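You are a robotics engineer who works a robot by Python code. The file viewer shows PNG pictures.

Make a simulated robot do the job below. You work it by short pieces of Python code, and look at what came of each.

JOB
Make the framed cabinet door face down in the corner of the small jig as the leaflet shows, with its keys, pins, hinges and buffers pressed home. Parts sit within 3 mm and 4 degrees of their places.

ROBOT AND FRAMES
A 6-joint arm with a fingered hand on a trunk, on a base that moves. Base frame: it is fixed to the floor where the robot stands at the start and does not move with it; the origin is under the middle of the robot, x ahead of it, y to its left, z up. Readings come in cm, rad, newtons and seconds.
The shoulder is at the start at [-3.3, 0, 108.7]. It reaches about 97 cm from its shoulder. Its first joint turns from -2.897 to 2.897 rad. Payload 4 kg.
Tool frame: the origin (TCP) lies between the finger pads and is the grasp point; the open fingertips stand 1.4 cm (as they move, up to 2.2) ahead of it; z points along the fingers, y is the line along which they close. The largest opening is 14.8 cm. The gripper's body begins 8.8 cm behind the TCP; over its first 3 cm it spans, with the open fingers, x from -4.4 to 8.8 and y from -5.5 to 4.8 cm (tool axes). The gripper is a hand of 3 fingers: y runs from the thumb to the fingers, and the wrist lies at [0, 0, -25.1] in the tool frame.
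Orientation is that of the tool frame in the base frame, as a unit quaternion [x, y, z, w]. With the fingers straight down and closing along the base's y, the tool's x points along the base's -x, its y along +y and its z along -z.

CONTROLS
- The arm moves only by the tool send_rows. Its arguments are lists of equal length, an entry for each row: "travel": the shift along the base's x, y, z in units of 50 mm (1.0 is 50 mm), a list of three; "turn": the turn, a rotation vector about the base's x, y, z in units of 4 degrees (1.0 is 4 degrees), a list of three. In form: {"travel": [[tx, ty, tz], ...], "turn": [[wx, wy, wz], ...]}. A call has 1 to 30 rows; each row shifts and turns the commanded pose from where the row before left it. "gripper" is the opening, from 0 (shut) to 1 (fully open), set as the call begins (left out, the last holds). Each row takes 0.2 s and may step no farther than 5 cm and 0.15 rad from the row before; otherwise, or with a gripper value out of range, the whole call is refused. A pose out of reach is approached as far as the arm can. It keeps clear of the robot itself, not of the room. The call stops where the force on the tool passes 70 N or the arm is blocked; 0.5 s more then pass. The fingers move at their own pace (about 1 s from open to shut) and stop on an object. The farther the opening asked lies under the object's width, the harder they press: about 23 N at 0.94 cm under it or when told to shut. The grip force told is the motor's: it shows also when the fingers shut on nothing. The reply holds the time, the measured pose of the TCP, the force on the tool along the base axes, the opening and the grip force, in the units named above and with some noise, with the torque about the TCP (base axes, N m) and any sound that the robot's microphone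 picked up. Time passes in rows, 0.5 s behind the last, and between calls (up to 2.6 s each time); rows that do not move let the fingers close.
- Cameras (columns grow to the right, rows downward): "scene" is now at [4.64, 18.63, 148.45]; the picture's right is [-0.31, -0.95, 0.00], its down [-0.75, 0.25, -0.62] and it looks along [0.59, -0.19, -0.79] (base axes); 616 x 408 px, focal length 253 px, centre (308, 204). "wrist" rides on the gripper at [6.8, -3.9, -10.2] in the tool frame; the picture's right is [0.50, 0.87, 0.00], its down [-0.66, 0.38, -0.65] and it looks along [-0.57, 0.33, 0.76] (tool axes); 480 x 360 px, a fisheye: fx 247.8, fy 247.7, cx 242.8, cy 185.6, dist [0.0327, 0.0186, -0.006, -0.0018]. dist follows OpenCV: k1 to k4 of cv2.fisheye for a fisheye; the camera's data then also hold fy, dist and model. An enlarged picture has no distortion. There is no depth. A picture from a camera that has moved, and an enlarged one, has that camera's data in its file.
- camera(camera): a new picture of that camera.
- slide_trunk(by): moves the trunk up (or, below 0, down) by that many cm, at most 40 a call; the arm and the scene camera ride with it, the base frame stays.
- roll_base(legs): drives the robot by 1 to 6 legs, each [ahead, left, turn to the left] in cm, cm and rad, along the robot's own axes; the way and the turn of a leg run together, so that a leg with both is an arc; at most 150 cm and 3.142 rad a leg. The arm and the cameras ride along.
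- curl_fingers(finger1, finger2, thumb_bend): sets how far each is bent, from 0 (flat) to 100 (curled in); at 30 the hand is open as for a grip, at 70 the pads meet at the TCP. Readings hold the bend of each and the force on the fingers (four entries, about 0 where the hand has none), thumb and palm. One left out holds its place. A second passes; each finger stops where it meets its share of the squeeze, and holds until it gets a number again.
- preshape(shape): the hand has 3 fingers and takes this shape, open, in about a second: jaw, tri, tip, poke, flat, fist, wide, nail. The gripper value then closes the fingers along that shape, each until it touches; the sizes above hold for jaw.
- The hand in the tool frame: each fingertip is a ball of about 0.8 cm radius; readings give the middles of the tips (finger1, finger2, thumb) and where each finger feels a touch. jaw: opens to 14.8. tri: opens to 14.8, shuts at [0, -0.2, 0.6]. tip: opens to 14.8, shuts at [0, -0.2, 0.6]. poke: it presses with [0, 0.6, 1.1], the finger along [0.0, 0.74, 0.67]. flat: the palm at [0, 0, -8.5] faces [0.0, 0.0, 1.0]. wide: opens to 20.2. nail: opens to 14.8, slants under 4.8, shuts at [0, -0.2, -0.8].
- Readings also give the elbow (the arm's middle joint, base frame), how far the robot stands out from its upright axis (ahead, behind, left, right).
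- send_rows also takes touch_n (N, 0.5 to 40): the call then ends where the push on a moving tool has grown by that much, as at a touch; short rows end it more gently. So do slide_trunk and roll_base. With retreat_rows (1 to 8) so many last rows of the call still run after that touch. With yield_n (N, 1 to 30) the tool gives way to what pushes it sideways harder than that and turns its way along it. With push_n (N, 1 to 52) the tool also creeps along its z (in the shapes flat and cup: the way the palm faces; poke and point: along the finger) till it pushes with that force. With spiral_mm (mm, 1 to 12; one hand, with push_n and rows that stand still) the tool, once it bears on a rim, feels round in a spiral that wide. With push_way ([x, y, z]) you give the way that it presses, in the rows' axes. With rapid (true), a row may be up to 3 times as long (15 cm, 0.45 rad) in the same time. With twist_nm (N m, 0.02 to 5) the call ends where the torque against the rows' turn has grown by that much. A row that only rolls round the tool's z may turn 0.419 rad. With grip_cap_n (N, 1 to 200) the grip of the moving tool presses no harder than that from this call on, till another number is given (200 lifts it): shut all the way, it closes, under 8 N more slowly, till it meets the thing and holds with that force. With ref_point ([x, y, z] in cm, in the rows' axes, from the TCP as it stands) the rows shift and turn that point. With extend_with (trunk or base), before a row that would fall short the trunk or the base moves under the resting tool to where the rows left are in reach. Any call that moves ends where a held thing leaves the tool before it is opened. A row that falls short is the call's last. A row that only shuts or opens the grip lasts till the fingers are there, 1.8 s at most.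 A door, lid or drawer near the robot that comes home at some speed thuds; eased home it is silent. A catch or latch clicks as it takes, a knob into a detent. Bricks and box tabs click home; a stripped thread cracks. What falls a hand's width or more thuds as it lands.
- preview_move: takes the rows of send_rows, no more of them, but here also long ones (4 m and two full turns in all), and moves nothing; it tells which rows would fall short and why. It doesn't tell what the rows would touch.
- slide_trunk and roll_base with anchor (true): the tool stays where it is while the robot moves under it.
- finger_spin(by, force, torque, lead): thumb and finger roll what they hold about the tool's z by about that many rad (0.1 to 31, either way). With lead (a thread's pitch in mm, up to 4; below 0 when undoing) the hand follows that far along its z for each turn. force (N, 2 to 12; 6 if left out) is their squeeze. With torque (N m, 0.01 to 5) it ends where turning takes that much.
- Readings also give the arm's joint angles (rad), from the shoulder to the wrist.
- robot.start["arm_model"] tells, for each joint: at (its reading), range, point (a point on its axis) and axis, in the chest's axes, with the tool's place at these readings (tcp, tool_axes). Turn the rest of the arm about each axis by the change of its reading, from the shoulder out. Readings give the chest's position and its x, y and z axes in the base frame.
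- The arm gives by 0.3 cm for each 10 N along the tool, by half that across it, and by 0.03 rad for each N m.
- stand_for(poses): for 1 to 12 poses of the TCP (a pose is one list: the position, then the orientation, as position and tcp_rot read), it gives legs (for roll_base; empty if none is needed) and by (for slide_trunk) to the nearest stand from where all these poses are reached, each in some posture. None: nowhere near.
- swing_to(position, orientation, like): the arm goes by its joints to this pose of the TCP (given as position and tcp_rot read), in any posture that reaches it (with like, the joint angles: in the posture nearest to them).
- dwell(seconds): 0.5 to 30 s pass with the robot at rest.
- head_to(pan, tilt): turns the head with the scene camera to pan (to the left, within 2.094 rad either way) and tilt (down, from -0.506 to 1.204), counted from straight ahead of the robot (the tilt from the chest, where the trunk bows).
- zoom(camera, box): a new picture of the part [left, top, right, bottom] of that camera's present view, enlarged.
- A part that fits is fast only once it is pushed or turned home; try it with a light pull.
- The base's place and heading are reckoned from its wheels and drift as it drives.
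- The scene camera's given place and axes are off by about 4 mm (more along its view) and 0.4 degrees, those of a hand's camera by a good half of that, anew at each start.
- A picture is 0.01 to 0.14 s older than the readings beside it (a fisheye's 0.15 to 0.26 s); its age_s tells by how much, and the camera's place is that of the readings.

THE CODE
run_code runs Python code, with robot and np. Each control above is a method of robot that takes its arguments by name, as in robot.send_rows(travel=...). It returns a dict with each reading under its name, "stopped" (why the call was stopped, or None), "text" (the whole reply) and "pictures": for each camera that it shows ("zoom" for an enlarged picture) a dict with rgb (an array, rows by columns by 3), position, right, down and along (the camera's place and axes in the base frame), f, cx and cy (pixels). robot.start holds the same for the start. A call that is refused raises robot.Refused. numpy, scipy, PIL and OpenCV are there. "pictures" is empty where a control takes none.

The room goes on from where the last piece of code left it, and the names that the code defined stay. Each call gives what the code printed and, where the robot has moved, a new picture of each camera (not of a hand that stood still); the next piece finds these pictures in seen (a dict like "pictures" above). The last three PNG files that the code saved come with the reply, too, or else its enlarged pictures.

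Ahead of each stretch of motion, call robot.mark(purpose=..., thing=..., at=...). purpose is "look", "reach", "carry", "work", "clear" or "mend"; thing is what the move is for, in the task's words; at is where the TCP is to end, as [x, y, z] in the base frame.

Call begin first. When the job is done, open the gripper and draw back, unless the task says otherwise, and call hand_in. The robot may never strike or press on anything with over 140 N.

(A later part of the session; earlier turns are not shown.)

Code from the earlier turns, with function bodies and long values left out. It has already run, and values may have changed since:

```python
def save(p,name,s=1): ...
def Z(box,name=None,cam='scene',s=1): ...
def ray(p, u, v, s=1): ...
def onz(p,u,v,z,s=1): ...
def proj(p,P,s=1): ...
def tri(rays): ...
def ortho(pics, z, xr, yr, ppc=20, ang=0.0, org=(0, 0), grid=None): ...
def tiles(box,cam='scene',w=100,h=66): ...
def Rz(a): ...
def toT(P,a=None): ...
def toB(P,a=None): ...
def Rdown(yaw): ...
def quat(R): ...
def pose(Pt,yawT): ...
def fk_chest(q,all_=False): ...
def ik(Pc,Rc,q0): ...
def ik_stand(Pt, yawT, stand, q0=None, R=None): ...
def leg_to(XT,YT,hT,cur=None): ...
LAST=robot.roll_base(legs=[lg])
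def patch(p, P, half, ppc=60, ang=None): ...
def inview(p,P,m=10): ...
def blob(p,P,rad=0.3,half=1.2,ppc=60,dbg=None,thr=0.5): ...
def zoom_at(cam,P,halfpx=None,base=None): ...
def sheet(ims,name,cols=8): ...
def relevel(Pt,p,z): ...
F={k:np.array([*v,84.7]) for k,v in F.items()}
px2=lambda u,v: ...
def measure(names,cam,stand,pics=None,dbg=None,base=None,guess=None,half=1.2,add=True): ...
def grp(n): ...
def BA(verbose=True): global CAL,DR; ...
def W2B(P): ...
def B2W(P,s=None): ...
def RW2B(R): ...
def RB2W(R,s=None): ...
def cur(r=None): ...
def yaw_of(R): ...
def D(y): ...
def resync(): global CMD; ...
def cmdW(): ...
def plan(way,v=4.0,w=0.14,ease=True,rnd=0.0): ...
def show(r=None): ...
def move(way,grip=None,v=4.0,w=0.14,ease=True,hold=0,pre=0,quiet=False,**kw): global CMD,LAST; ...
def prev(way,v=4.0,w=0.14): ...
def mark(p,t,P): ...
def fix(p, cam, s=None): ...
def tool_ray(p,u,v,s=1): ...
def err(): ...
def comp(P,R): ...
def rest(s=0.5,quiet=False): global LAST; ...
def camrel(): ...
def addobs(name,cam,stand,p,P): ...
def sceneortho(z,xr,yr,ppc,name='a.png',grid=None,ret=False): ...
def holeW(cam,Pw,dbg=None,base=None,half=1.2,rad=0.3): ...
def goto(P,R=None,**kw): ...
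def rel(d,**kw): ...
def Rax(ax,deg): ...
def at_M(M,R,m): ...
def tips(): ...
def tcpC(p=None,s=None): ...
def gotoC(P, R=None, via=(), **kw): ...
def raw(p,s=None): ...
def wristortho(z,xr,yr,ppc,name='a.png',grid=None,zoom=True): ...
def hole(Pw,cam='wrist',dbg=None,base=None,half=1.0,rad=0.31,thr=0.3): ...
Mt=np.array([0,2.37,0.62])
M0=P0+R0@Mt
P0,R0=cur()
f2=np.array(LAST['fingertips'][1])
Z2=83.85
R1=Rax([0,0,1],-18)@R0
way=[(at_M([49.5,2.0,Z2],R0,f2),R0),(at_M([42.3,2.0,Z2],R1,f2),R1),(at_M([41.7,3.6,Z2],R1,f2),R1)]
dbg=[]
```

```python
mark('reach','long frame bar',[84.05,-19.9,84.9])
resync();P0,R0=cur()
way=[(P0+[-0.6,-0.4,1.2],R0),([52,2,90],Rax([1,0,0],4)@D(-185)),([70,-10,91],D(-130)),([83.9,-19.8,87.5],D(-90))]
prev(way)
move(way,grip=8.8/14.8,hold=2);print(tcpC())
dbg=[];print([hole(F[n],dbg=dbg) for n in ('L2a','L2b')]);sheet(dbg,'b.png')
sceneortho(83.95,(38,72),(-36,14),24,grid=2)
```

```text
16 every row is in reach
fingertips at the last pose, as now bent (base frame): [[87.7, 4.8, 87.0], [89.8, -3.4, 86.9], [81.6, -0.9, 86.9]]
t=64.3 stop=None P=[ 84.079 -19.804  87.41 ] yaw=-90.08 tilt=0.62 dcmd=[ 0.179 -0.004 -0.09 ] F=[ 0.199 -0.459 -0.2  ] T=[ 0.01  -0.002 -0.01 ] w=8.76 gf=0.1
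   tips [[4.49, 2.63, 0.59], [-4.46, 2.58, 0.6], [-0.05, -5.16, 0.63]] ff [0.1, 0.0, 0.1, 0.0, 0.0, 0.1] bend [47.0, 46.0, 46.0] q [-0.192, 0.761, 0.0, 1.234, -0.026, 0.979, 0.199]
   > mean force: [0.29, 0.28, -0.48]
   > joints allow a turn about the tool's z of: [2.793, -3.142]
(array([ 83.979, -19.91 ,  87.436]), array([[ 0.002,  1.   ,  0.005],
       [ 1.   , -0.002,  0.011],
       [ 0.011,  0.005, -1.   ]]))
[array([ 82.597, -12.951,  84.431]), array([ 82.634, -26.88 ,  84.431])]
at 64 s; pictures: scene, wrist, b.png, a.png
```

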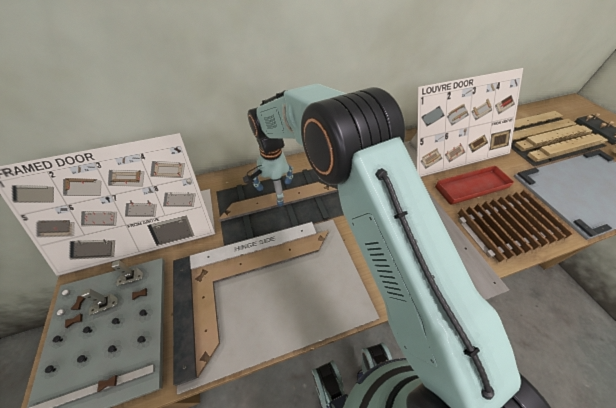

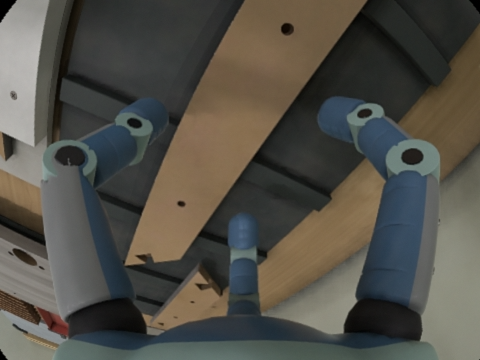

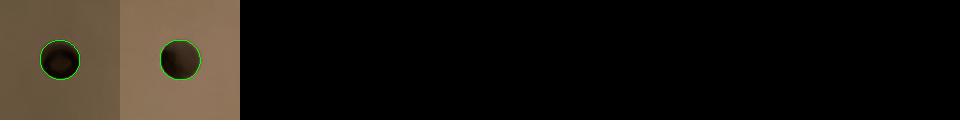

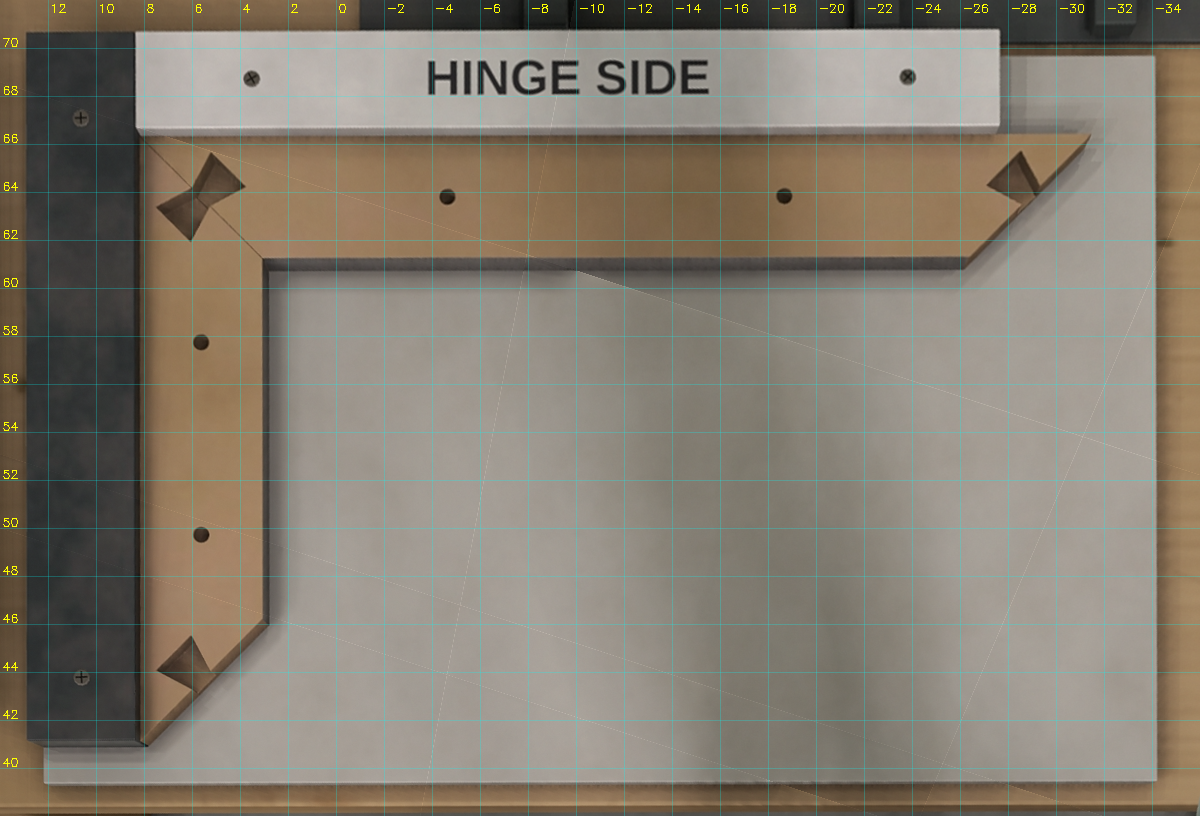

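```python
ZF=83.95
REF={}
for n,g in {'Ha':(63.8,-4.65),'Hb':(63.85,-18.65),'La':(57.75,5.6),'Lb':(49.75,5.6)}.items():
    REF[n]=hole([*g,ZF],'scene');print(n,REF[n])
for n in ('wsL','wsR'): print(n,hole(F[n],'scene'),F[n])
gotoC([83.85,-19.9,84.88],D(-89.9),v=0.8,touch_n=3)
if not LAST['stopped']: move([],grip=0.0,hold=5,grip_cap_n=8)
```

```text
Ha [63.811 -4.639 83.95 ]
Hb [ 63.843 -18.685  83.95 ]
La [57.746  5.627 83.95 ]
Lb [49.715  5.615 83.95 ]
wsL [68.325  3.341 84.634] [68.306  3.334 84.634]
wsR [ 68.382 -23.713  84.634] [ 68.397 -23.725  84.634]
t=65.9 stop=None P=[ 83.87  -19.775  84.9  ] yaw=-90.33 tilt=0.36 dcmd=[-0.08   0.019  0.046] F=[-0.218 -0.051  0.4  ] T=[-0.005 -0.019 -0.02 ] w=8.76 gf=0.1
   tips [[4.49, 2.63, 0.59], [-4.46, 2.58, 0.6], [-0.05, -5.16, 0.63]] ff [0.1, 0.0, 0.0, 0.0, 0.1, 0.0] bend [47.0, 46.0, 46.0] q [-0.195, 0.796, 0.0, 1.248, -0.037, 0.935, 0.211]
   > joints allow a turn about the tool's z of: [2.793, -3.142]
   tcpC [ 83.835 -19.775  84.905] yaw -90.19 zaxis [ 0.005  0.004 -1.   ]
t=68.0 stop=None P=[ 83.882 -19.768  84.88 ] yaw=-90.17 tilt=0.36 dcmd=[-0.068  0.026  0.026] F=[ 0.825  0.009 -0.7  ] T=[ 0.049 -0.012  0.   ] w=6.3 gf=7.9
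   tips [[2.98, 2.09, 0.46], [-2.81, 1.91, 0.5], [0.04, -4.28, 0.58]] ff [3.7, 5.2, 0.0, 0.0, 8.9, 0.1] bend [55.0, 56.0, 51.0] q [-0.194, 0.796, 0.0, 1.248, -0.037, 0.935, 0.211]
   > mean force: [0.4, -0.11, -0.09]
   > touch: [[3.0, 1.35, 0.45], [-2.81, 1.45, 0.45], [0.03, -3.72, 0.58]]
   > joints allow a turn about the tool's z of: [2.793, -3.142]
at 68 s; pictures: scene, wrist, 418_zoom.png, 420_zoom.png, 422_zoom.png
```

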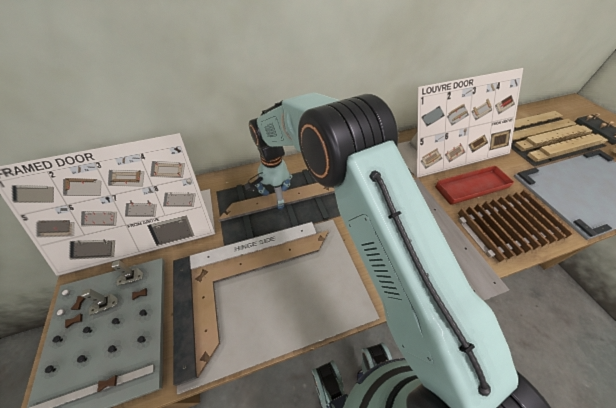

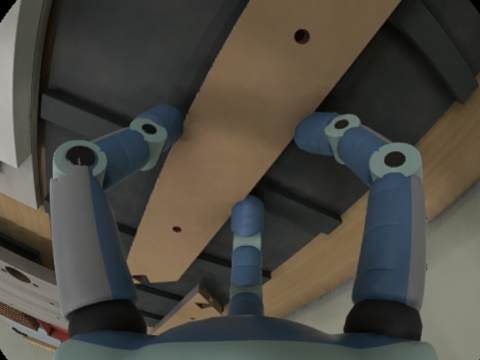

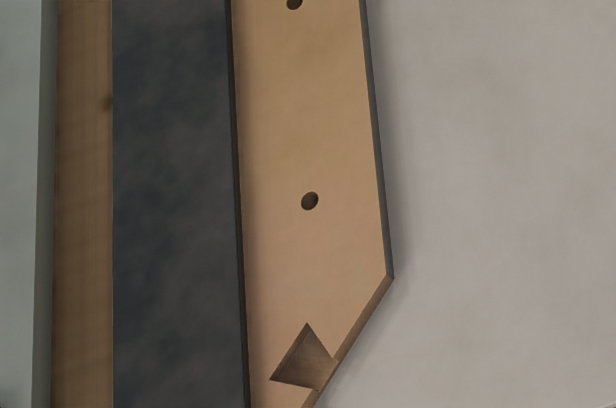

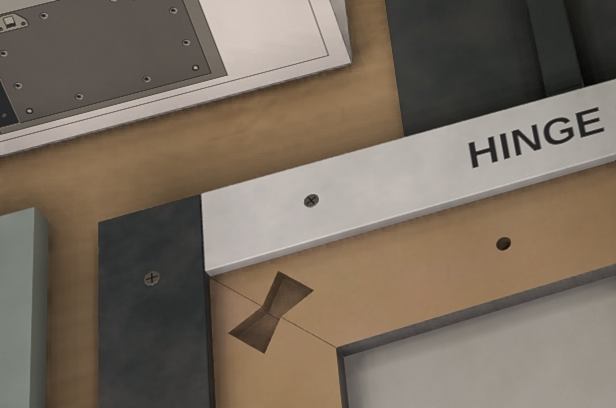

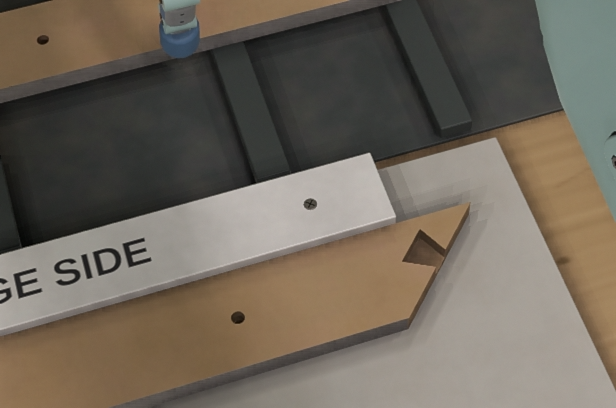

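```python
mark('carry','long frame bar',[44.85,-11.6,84.4])
resync();P0=cur()[0]
way=[(P0+[-0.4,0,3.2],None),([76,-18.5,89.5],None),([50,-13,89],None),([44.6,-12.2,86.3],D(-89.9))]
prev(way)
move(way,hold=2);print(tcpC(),B2W(LAST['elbow']))
P,R=tcpC();dbg=[]
for x in (7,-7):
    g=P+R@[x,-1.3,0.4];print(g,hole(g,dbg=dbg),hole(g,'scene',dbg=dbg))
sheet(dbg,'b.png')
sceneortho(85.9,(36,60),(-36,14),24,grid=2)
```

```text
13 every row is in reach
fingertips at the last pose, as now bent (base frame): [[47.5, 1.9, 85.8], [48.7, -3.8, 85.9], [42.1, -2.5, 85.8]]
t=71.1 stop=None P=[ 44.709 -12.203  86.23 ] yaw=-89.75 tilt=0.46 dcmd=[ 0.109 -0.003 -0.07 ] F=[-0.31 -0.44 -1.  ] T=[-0.014 -0.017  0.   ] w=6.13 gf=7.9
   tips [[2.71, 1.89, 0.54], [-2.63, 1.92, 0.49], [0.04, -4.28, 0.58]] ff [4.7, 6.3, 0.1, 0.0, 11.2, 0.0] bend [57.0, 58.0, 51.0] q [-0.723, 0.202, 0.0, 2.499, -0.321, 0.34, 1.011]
   > mean force: [-0.31, 0.2, -1.7]
   > touch: [[2.74, 1.23, 0.59], [-2.62, 1.35, 0.47], [0.03, -3.76, 0.56]]
   > joints allow a turn about the tool's z of: [1.92, -4.014]
(array([ 44.638, -12.297,  86.335]), array([[-0.005,  1.   , -0.007],
       [ 1.   ,  0.005, -0.003],
       [-0.003, -0.007, -1.   ]])) [ 36.047 -24.398 142.51 ]
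[43.298 -5.305 85.923] [43.193 -5.284 85.923] None
[ 43.374 -19.305  85.965] [ 43.369 -19.151  85.965] [ 43.49  -19.479  85.965]
at 71 s; pictures: scene, wrist, b.png, a.png
```

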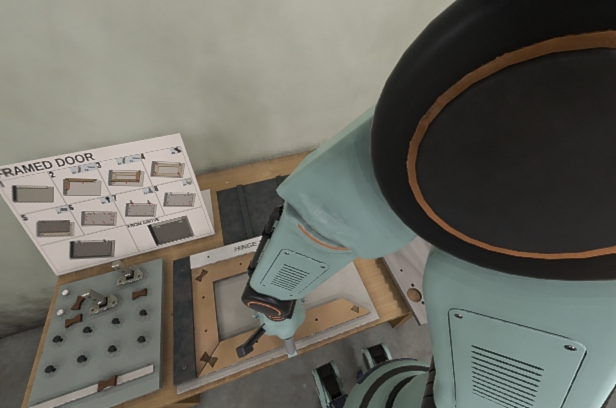

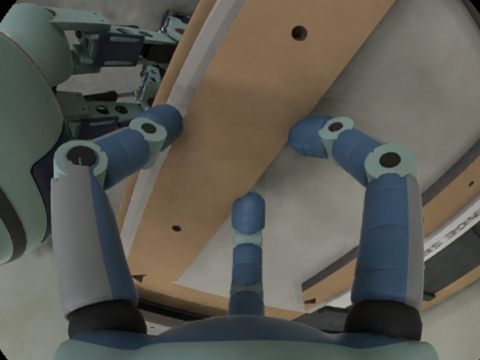

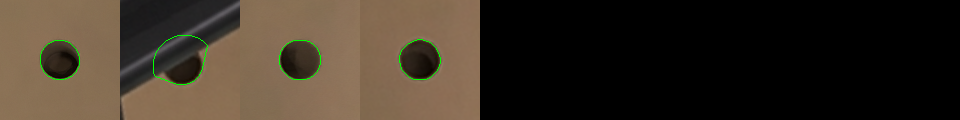

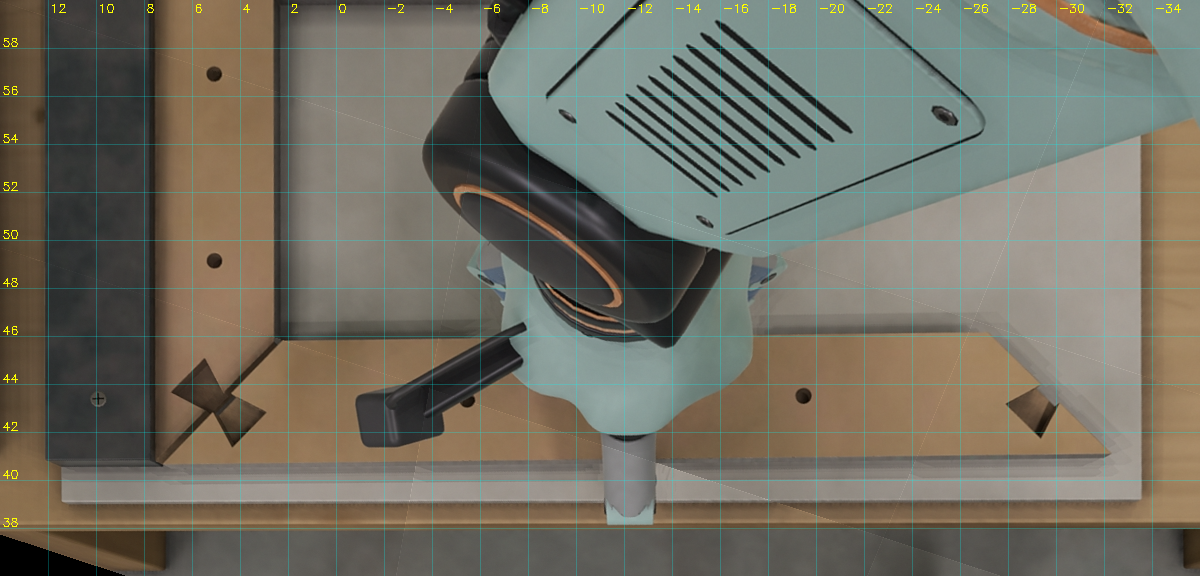

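```python
resync();P0,R0=cur()
move([(P0+[0.1,0.3,-1.2],Rax([0,0,1],-0.6)@R0)],v=1.0,quiet=True)
rel([0,0,-1.2],v=0.25,ease=False,touch_n=2.5)
rest(0.5,True);print(tcpC()[0])
def frameview(ppc=24,xr=(36,72),yr=(-36,14),name='a.png'): sceneortho(ZF,xr,yr,ppc,name,grid=None)
print(hole([43.6,-5,ZF],'scene'),hole([43.6,-19,ZF],'scene'),hole([43.6,-5,ZF]),hole([43.6,-19,ZF]))
sceneortho(ZF,(38,52),(-34,12),32,grid=1)
```

```text
t=73.7 stop=stopped in row 5: the force on the tool changed by as much as was asked; the commanded pose now lies on the row's line, as far along as the tool got P=[ 44.748 -11.822  84.49 ] yaw=-90.17 tilt=0.41 dcmd=[-0.061  0.081  0.66 ] F=[ 0.922 -0.014 -0.4  ] T=[-0.013  0.034  0.02 ] w=6.11 gf=7.5
   tips [[2.74, 1.89, 0.39], [-2.45, 1.96, 0.51], [0.02, -4.24, 0.6]] ff [4.0, 5.9, 0.0, 0.1, 9.6, 0.0] bend [57.0, 58.0, 51.0] q [-0.721, 0.265, 0.0, 2.494, -0.377, 0.286, 1.075]
   > touch: [[2.64, 1.23, 0.54], [-2.53, 1.25, 0.57], [-0.01, -3.8, 0.58]]
   > joints allow a turn about the tool's z of: [1.92, -4.014]
   > stopped in row 5: the force on the tool changed by as much as was asked; the commanded pose now lies on the row's line, as far along as the tool got
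[ 44.694 -11.906  84.536]
None [ 43.585 -19.181  83.95 ] [43.45  -4.867 83.95 ] [ 43.428 -18.96   83.95 ]
at 74 s; pictures: scene, wrist, a.png
```

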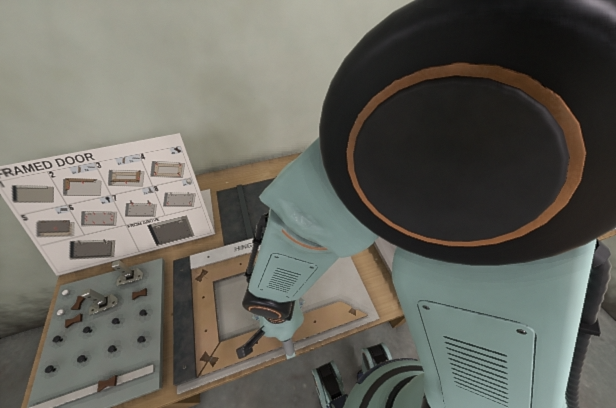

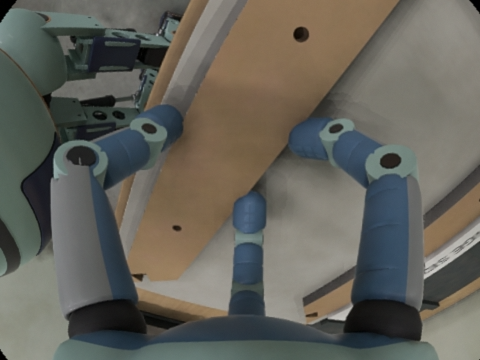

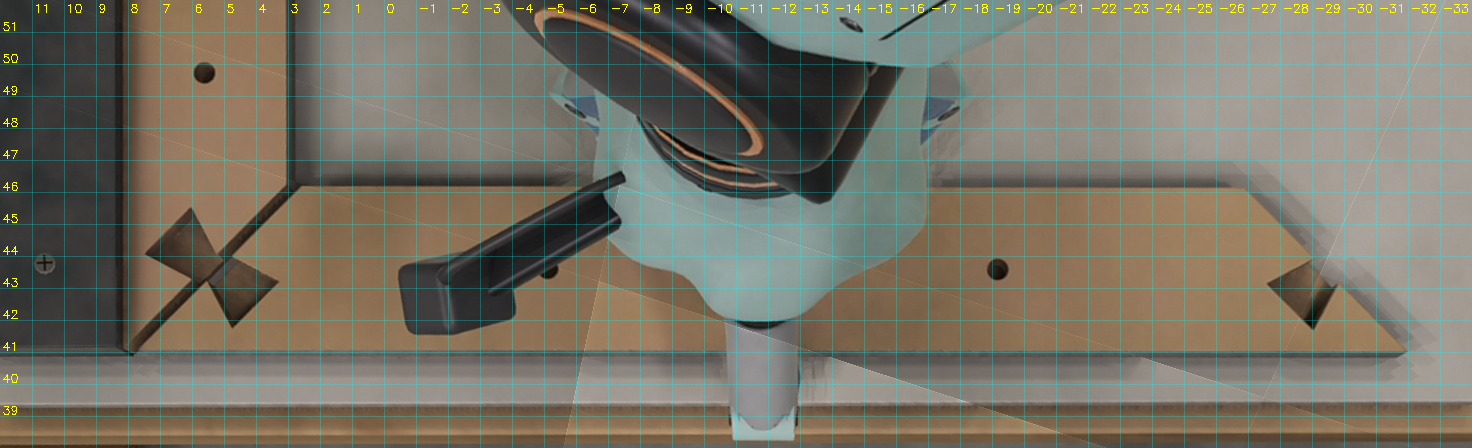

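```python
def barpose(g1,g2):
    a=hole([*g1,ZF]);b=hole([*g2,ZF]);d=a-b
    print('wrist',a,b,'ang',np.degrees(np.arctan2(d[1],d[0])).round(2),'scene',hole([*g1,ZF],'scene'),hole([*g2,ZF],'scene'))
move([(cmdW()[0]+[0.04,0.5,0.02],Rax([0,0,1],0.12)@cmdW()[1])],v=0.2,ease=False,hold=2)
barpose((43.6,-4.6),(43.6,-18.7))
sceneortho(ZF,(38,52),(-34,12),32,grid=None)
```

```text
t=75.2 stop=None P=[ 44.875 -11.379  84.54 ] yaw=-90.17 tilt=0.47 dcmd=[ 0.086 -0.057  0.03 ] F=[ 0.31  0.44 -2.2 ] T=[-0.038 -0.032  0.03 ] w=6.05 gf=8.1
   tips [[2.68, 1.96, 0.53], [-2.45, 1.96, 0.51], [0.02, -4.24, 0.6]] ff [4.0, 6.3, 0.1, 0.1, 10.4, 0.0] bend [57.0, 58.0, 51.0] q [-0.737, 0.271, 0.0, 2.482, -0.377, 0.295, 1.089]
   > mean force: [0.64, -0.12, -1.6]
   > touch: [[2.68, 1.29, 0.55], [-2.47, 1.34, 0.53], [0.02, -3.78, 0.57]]
   > joints allow a turn about the tool's z of: [1.92, -4.014]
wrist [43.366 -4.214 83.95 ] [ 43.438 -18.228  83.95 ] ang 90.3 scene None [ 43.588 -18.624  83.95 ]
at 75 s; pictures: scene, wrist, a.png
```

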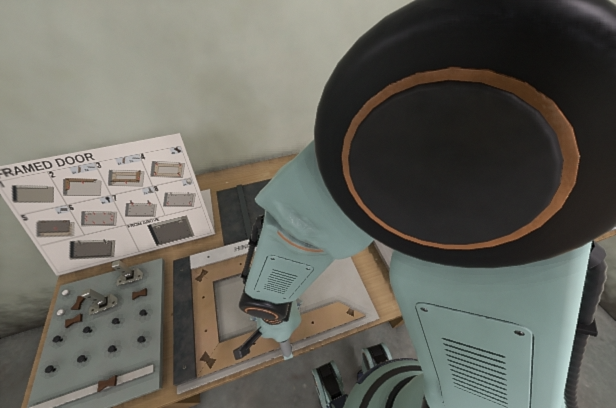

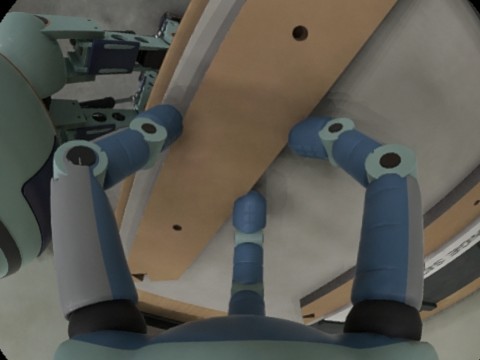

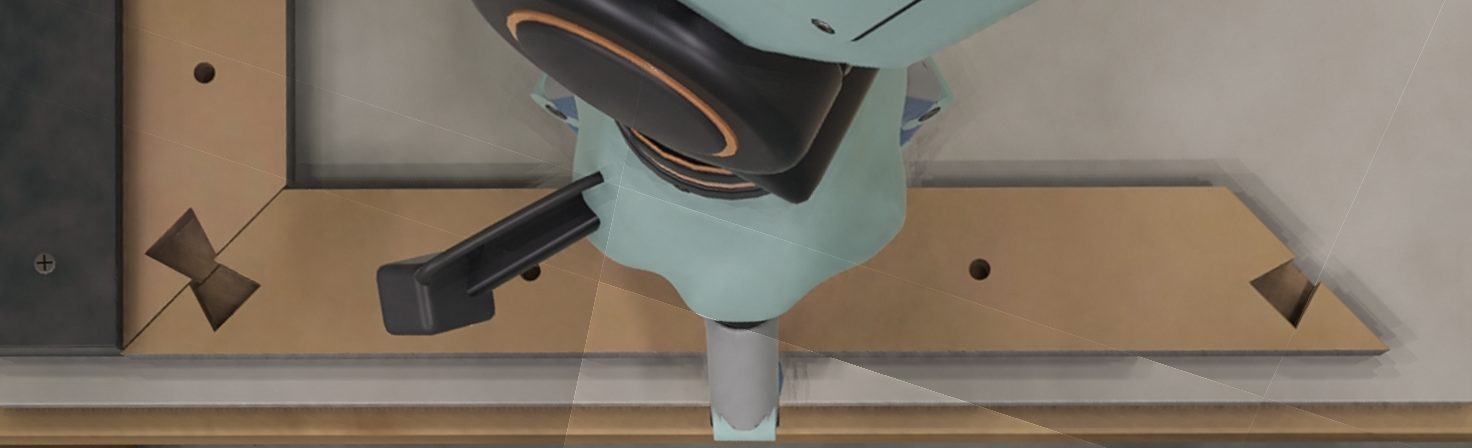

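```python
move([(cmdW()[0]+[0.09,-0.03,0],Rax([0,0,1],-0.08)@cmdW()[1])],ease=False,hold=1,quiet=True)
print(hole([43.6,-18.7,ZF],'scene'))
mark('clear','long frame bar',[44.9,-11.4,87])
rel([0,0,2.6],grip=8.3/14.8,pre=3,v=1.5,quiet=True)
mark('reach','short frame bar',[91.7,-48.3,84.9])
resync()
way=[([50,-17,91],D(-90)),([84,-42,91.5],D(-90)),([91.5,-48.0,87.5],D(-90))]
prev(way)
```

```text
[ 43.665 -18.653  83.95 ]
17 every row is in reach
fingertips at the last pose, as now bent (base frame): [[101.6, -20.6, 87.0], [103.6, -28.9, 87.0], [95.3, -26.6, 87.0]]
at 78 s; pictures: scene, wrist, 496_zoom.png
```

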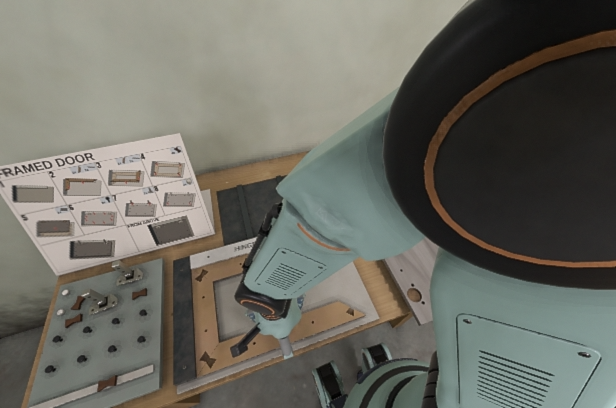

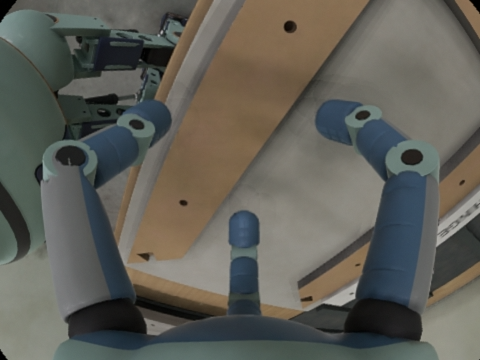

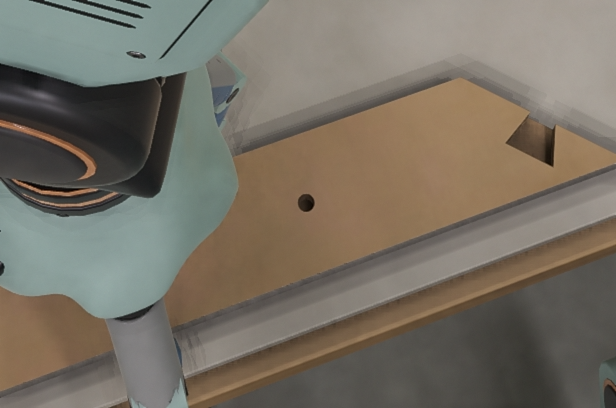

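```python
move(way,hold=2);print(tcpC())
dbg=[];print([hole(F[n],dbg=dbg) for n in ('S2a','S2b')]);sheet(dbg,'b.png')
for n,g in {'Ha':(63.8,-4.65),'Hb':(63.85,-18.65),'La':(57.75,5.6),'Lb':(49.75,5.6),'Fa':(43.6,-4.65),'Fb':(43.65,-18.65)}.items():
    REF[n]=hole([*g,ZF],'scene');print(n,REF[n])
sceneortho(ZF,(38,72),(-36,14),24)
```

```text
t=82.0 stop=None P=[ 91.608 -47.791  87.52 ] yaw=-90.17 tilt=0.41 dcmd=[0.108 0.209 0.02 ] F=[ 0.023  0.097 -0.1  ] T=[ 0.034 -0.029  0.03 ] w=8.3 gf=0.1
   tips [[4.3, 2.56, 0.57], [-4.21, 2.51, 0.6], [-0.01, -5.0, 0.7]] ff [0.0, 0.0, 0.1, 0.0, 0.1, 0.0] bend [48.0, 48.0, 47.0] q [0.229, 1.131, 0.0, 0.475, 0.033, 1.384, -0.236]
   > mean force: [0.19, 0.37, 0.61]
   > joints allow a turn about the tool's z of: [3.142, -2.618]
(array([ 91.508, -47.979,  87.521]), array([[ 0.004,  1.   , -0.008],
       [ 1.   , -0.004, -0.001],
       [-0.001, -0.008, -1.   ]]))
[array([ 90.387, -44.451,  84.431]), array([ 90.411, -52.417,  84.431])]
Ha [63.811 -4.634 83.95 ]
Hb [ 63.844 -18.679  83.95 ]
La [57.743  5.633 83.95 ]
Lb [49.718  5.622 83.95 ]
Fa [43.6   -4.589 83.95 ]
Fb [ 43.666 -18.649  83.95 ]
at 82 s; pictures: scene, wrist, b.png, a.png
```

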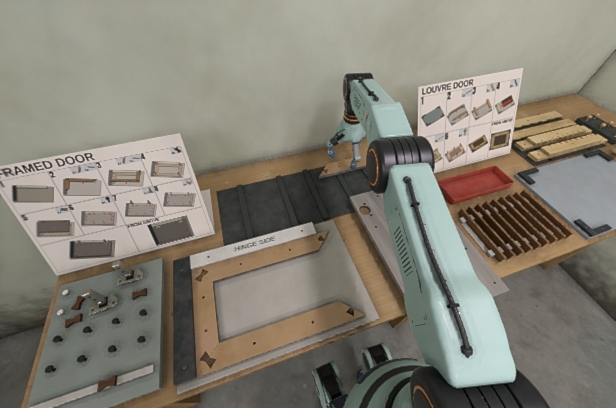

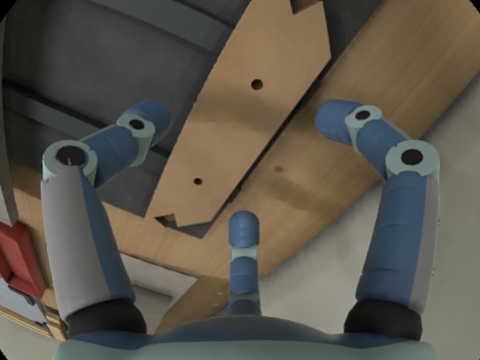

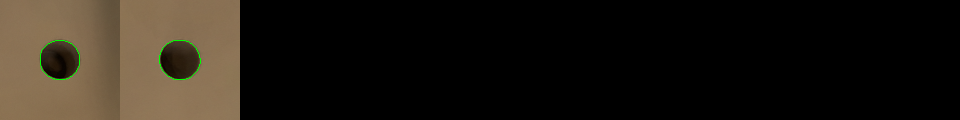

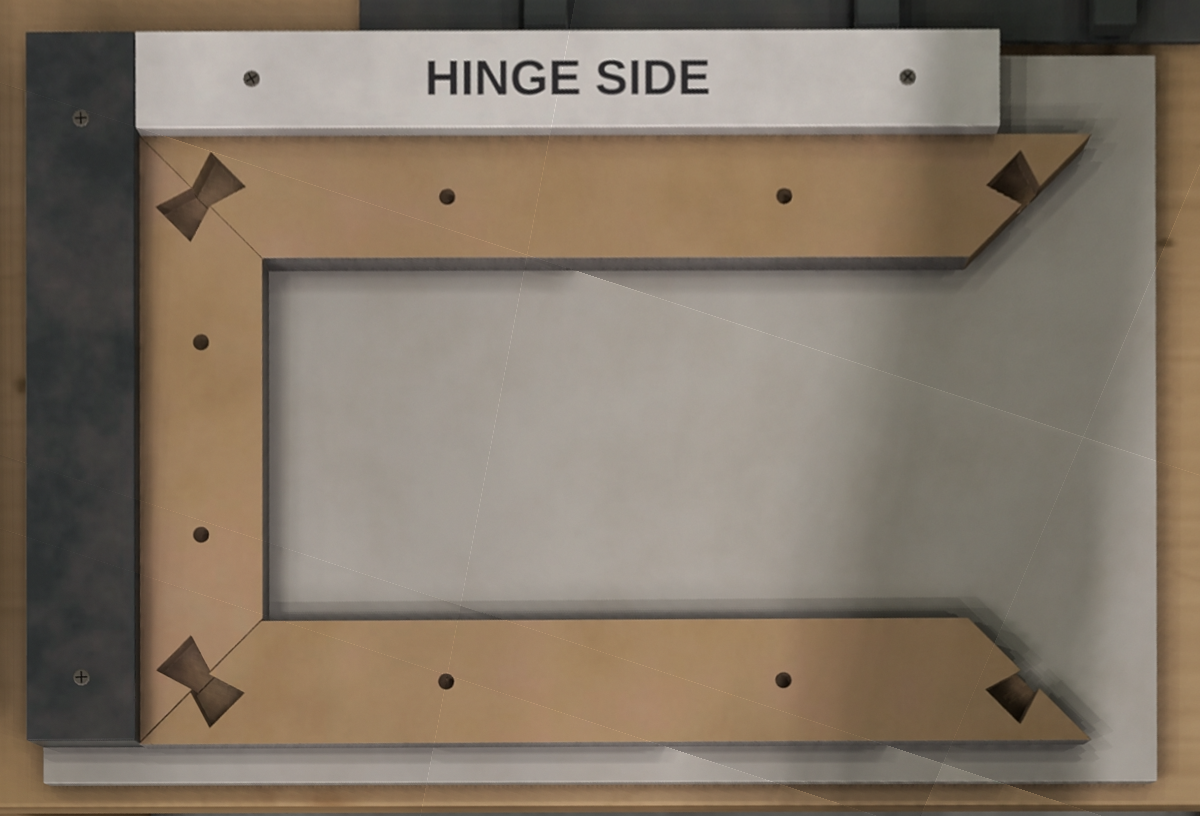

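```python
gotoC([91.6,-48.25,84.9],D(-89.9),v=0.8,touch_n=3)
if not LAST['stopped']:
    move([],grip=0.0,hold=5,grip_cap_n=8)
    if 5.8<LAST['grip_width']<6.7:
        mark('carry','short frame bar',[53.75,-27.7,84.4])
        resync();P0=cur()[0]
        way=[(P0+[-0.5,0.1,3.5],None),([86,-44,91],D(-85)),([62,-31,90.5],D(-12)),([53.7,-28.5,86.3],D(0))]
        prev(way)
        move(way,hold=2)
        P,R=tcpC();dbg=[];print(P)
        for x in (4,-4):
            g=P+R@[x,-1.3,0.4];print(g,hole(g,dbg=dbg),hole(g,'scene',dbg=dbg))
        print([hole(REF[n]) for n in ('Hb','Fb')])
        sheet(dbg,'b.png')
        sceneortho(85.9,(38,72),(-40,-10),24,grid=2)
```

```text
t=83.6 stop=None P=[ 91.644 -48.159  84.93 ] yaw=-89.75 tilt=0.26 dcmd=[-0.056 -0.097  0.031] F=[-0.389  0.093  0.2  ] T=[-0.015  0.024  0.04 ] w=8.3 gf=0.1
   tips [[4.3, 2.56, 0.57], [-4.21, 2.51, 0.6], [-0.01, -5.0, 0.7]] ff [0.0, 0.1, 0.0, 0.1, 0.0, 0.1] bend [48.0, 48.0, 47.0] q [0.232, 1.154, 0.0, 0.504, 0.033, 1.323, -0.248]
   > joints allow a turn about the tool's z of: [3.142, -2.618]
   tcpC [ 91.541 -48.24   84.922] yaw -89.62 zaxis [ 0.001 -0.004 -1.   ]
t=85.5 stop=None P=[ 91.661 -48.174  84.96 ] yaw=-89.75 tilt=0.34 dcmd=[-0.039 -0.112  0.061] F=[ 0.44 -0.31  0.7 ] T=[-0.007 -0.029  0.04 ] w=6.36 gf=8.2
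   tips [[2.86, 1.95, 0.48], [-2.92, 1.85, 0.46], [0.06, -4.34, 0.6]] ff [4.9, 4.4, 0.1, 0.0, 9.2, 0.1] bend [56.0, 56.0, 51.0] q [0.232, 1.154, 0.0, 0.504, 0.033, 1.323, -0.248]
   > mean force: [-0.01, -0.13, -0.07]
   > touch: [[2.82, 1.27, 0.57], [-2.89, 1.28, 0.57], [-0.02, -3.78, 0.63]]
   > joints allow a turn about the tool's z of: [3.142, -2.618]
16 every row is in reach
fingertips at the last pose, as now bent (base frame): [[55.7, -14.1, 85.8], [61.2, -12.8, 85.8], [59.9, -19.5, 85.7]]
t=87.5 stop=stopped in row 8: the held thing left the tool; the commanded pose is now the measured one P=[ 79.008 -40.184  90.77 ] yaw=-63.86 tilt=0.47 dcmd=[ 25.308 -11.684   4.47 ] F=[ 0.074 -0.12   0.1  ] T=[0.026 0.025 0.   ] w=3.56 gf=0.1
   tips [[2.0, 1.26, 0.59], [-2.15, 1.2, 0.62], [-0.06, -2.77, 0.58]] ff [0.1, 0.0, 0.0, 0.0, 0.0, 0.0] bend [62.0, 61.0, 59.0] q [0.152, 0.572, 0.0, 1.494, 0.04, 0.913, -0.635]
   > joints allow a turn about the tool's z of: [3.665, -2.269]
   > stopped in row 8: the held thing left the tool; the commanded pose is now the measured one
[ 78.817 -40.058  90.785]
[ 75.89  -37.036  90.4  ] [ 76.764 -37.346  90.4  ] [ 76.004 -38.113  90.4  ]
[ 79.412 -44.219  90.355] None None
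[None, None]
at 88 s; pictures: scene, wrist, b.png, a.png
```

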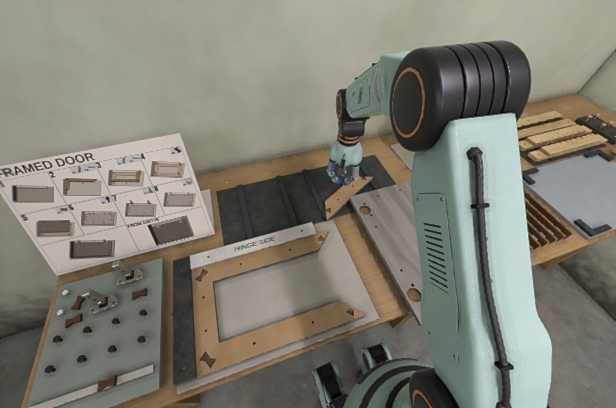

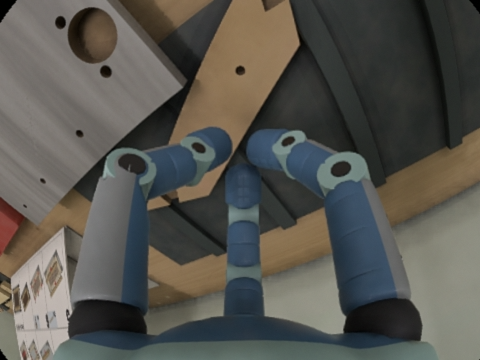

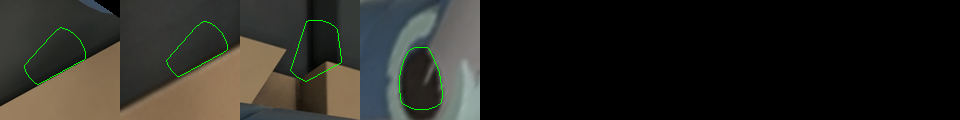

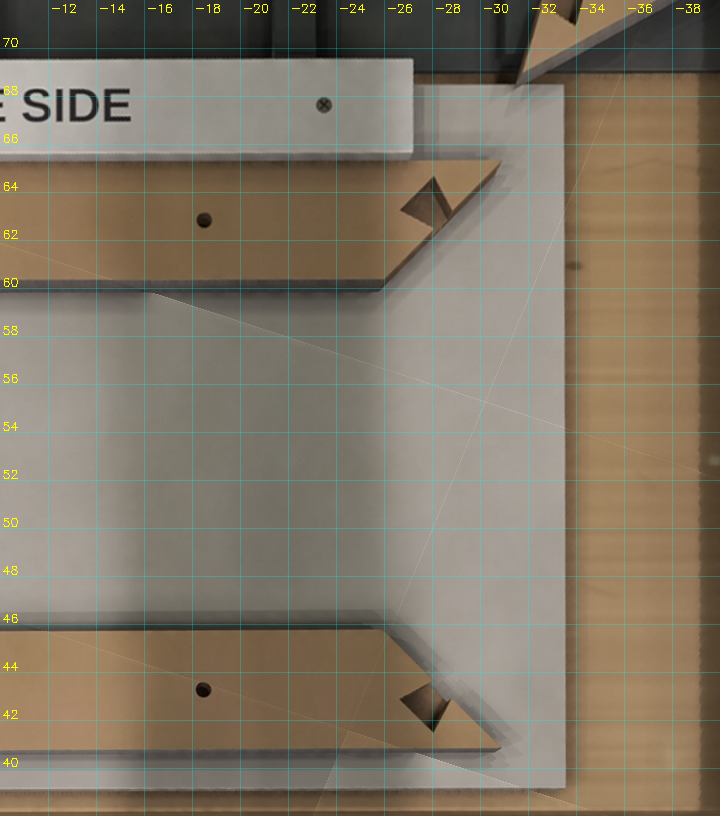

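```python
rest(0.5)
sceneortho(84.43,(64,94),(-62,-24),30,grid=2)
wristortho(84.43,(64,94),(-62,-24),30,name='b.png',grid=2)
print([(n,hole(F[n],'scene'),F[n]) for n in ('pd1','pH1')])
Z([300,150,400,230],'c.png',s=2)
```

```text
t=89.0 stop=None P=[ 78.876 -40.05   90.99 ] yaw=-64.07 tilt=0.47 dcmd=[-0.132  0.134  0.22 ] F=[-0.204  0.871  0.3  ] T=[-0.034 -0.013  0.   ] w=0.0 gf=7.9
   tips [[0.62, 0.32, 0.81], [-0.62, 0.44, 0.71], [0.02, -0.88, 0.68]] ff [0.1, 0.0, 0.0, 0.1, 0.1, 0.1] bend [70.0, 70.0, 70.0] q [0.152, 0.572, 0.0, 1.494, 0.038, 0.913, -0.635]
   > mean force: [-0.13, -0.09, 0.39]
[('pd1', None, array([ 70.554, -44.851,  86.538])), ('pH1', array([ 61.792, -44.233,  86.538]), array([ 61.797, -44.231,  86.538]))]
at 89 s; pictures: scene, wrist, a.png, b.png, c.png
```

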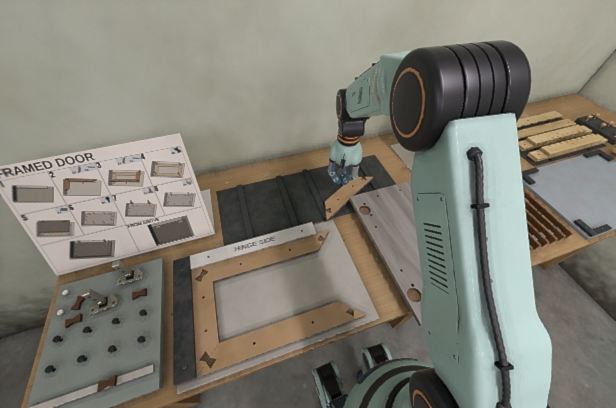

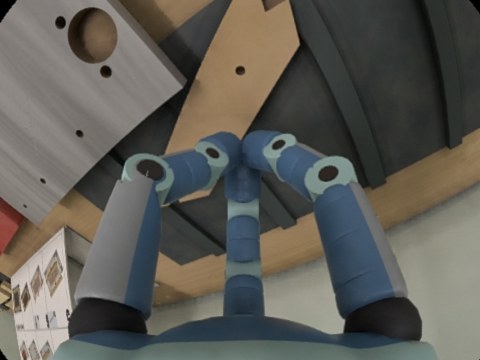

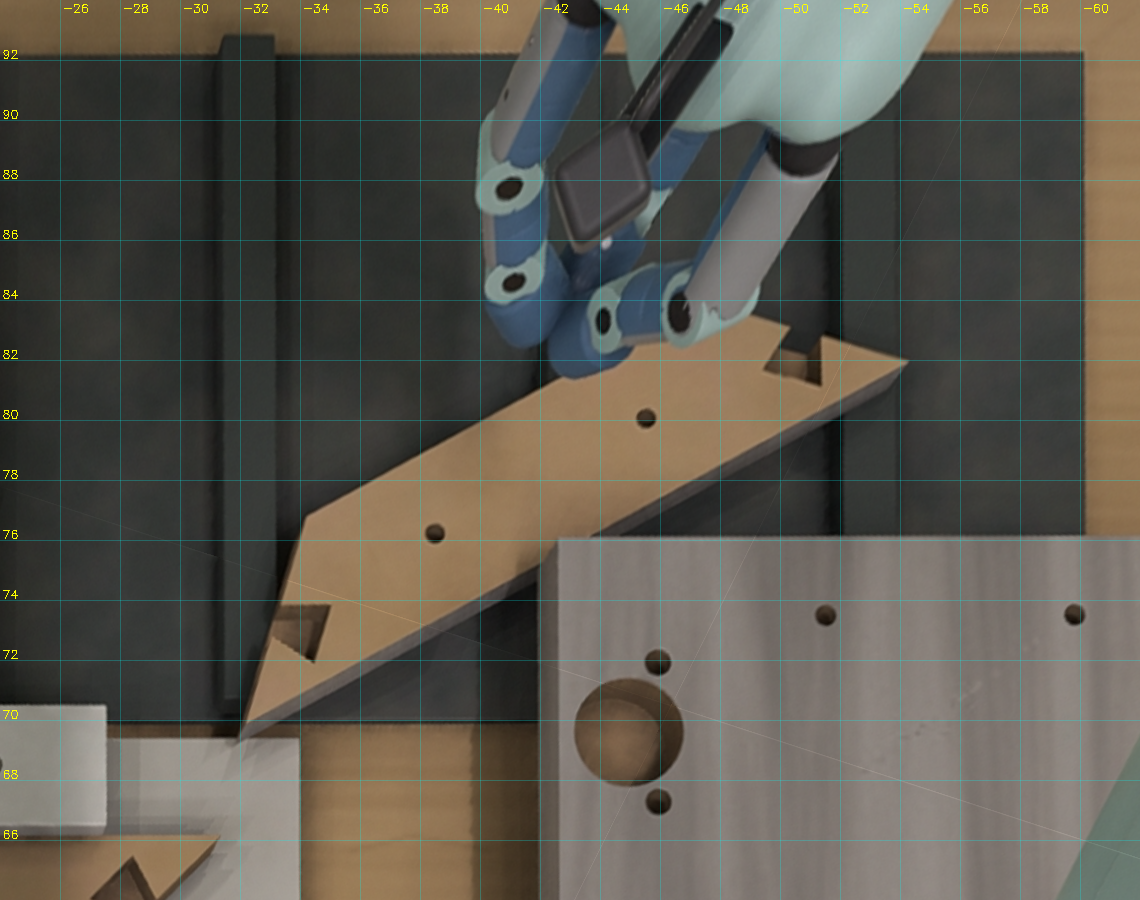

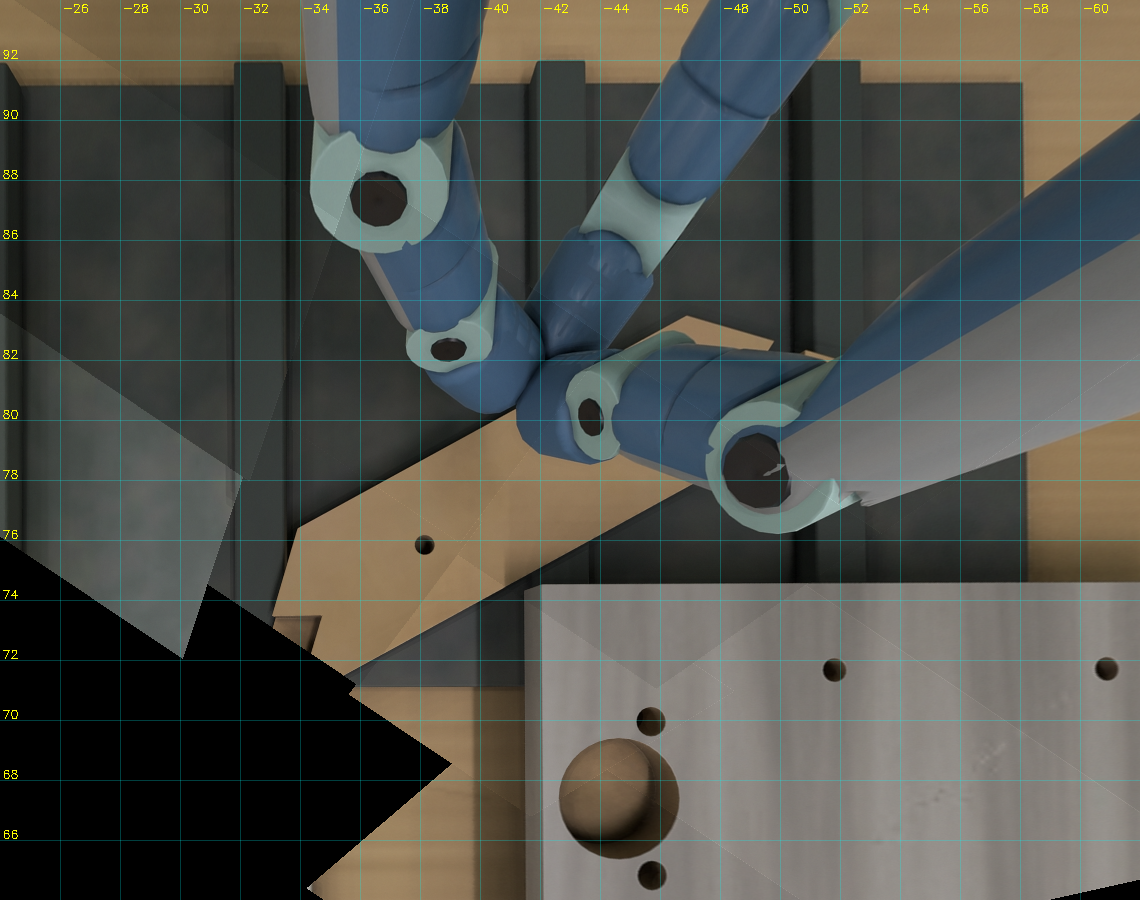

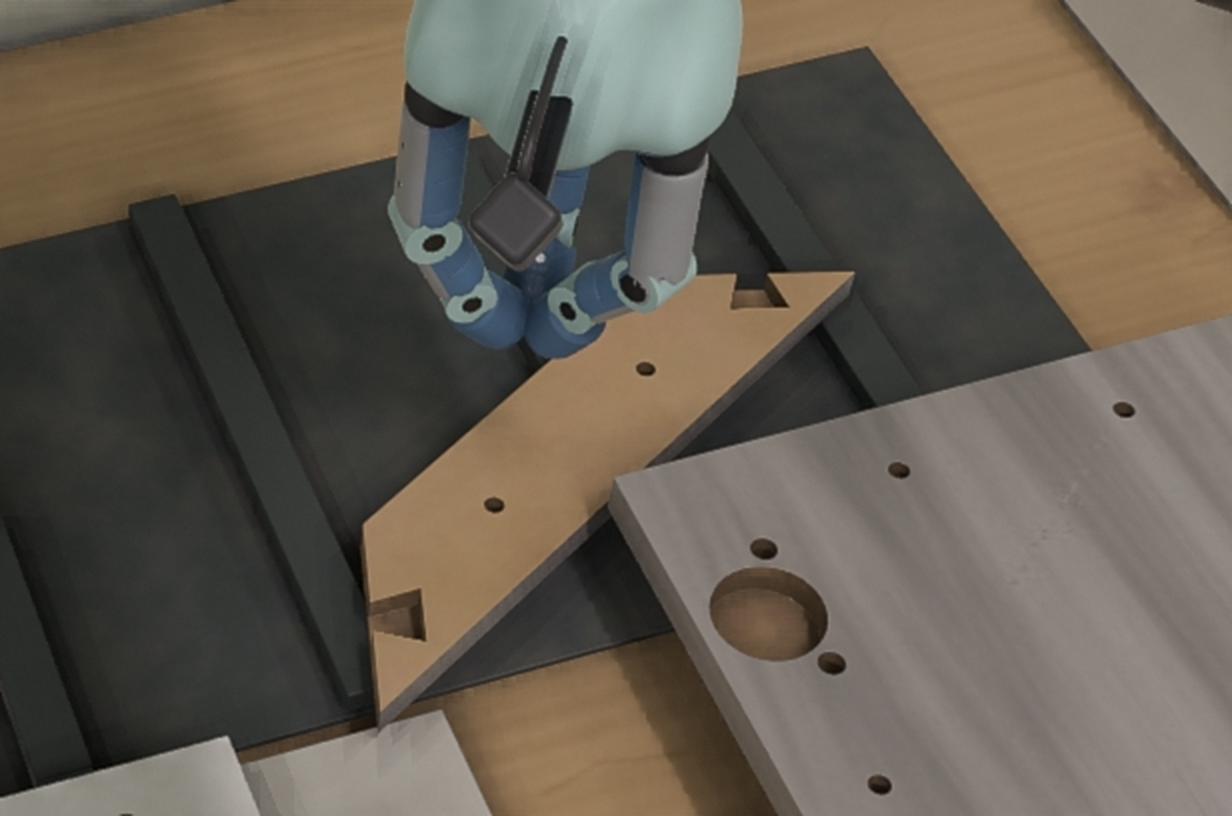

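```python
ha=hole([76.2,-38.5,84.43],'scene');hb=hole([80.05,-45.5,84.43],'scene');print(ha,hb)
c=(ha+hb)/2;t=(ha-hb)/np.linalg.norm(ha-hb);n=np.array([-t[1],t[0],0]);yw=np.degrees(np.arctan2(t[1],t[0]))-360;print(c,t,n,yw)
G=c+0.8*t+1.22*n
mark('mend','short frame bar',[G[0],G[1],84.7])
resync()
way=[([78,-41,91],D(-150)),([G[0]-0.2,G[1]+0.2,89],D(yw))]
move(way,grip=8.2/14.8,hold=2,w=0.148)
dbg=[];wa=hole(ha,dbg=dbg);wb=hole(hb,dbg=dbg);print(wa,wb,tcpC());sheet(dbg,'b.png')
print([hole(F[k]) for k in ('pA1','pH1')],F['pA1'],F['pH1'])
```

```text
[ 76.224 -38.518  84.43 ] [ 80.069 -45.555  84.43 ]
[ 78.147 -42.037  84.43 ] [-0.479  0.878  0.   ] [-0.878 -0.479  0.   ] -241.34833093743583
t=94.1 stop=None P=[ 76.345 -41.657  88.86 ] yaw=118.80 tilt=0.41 dcmd=[-0.148  0.063 -0.14 ] F=[0.088 0.801 0.3  ] T=[ 0.013 -0.034  0.   ] w=8.18 gf=0.1
   tips [[4.18, 2.35, 0.64], [-4.16, 2.4, 0.62], [0.01, -4.89, 0.59]] ff [0.1, 0.0, 0.0, 0.0, 0.0, 0.0] bend [48.0, 48.0, 48.0] q [0.188, 0.56, 0.0, 1.59, 0.049, 0.836, 2.414]
   > mean force: [0.13, -0.09, 0.08]
   > joints allow a turn about the tool's z of: [0.524, -5.411]
[ 76.289 -38.54   84.43 ] [ 80.098 -45.585  84.43 ] (array([ 76.486, -41.806,  88.912]), array([[ 0.482, -0.876, -0.003],
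       [-0.876, -0.482,  0.006],
       [-0.006, -0.   , -1.   ]]))
[None, array([ 61.922, -44.183,  86.538])] [ 72.065 -50.255  86.538] [ 61.797 -44.231  86.538]
at 94 s; pictures: scene, wrist, b.png
```

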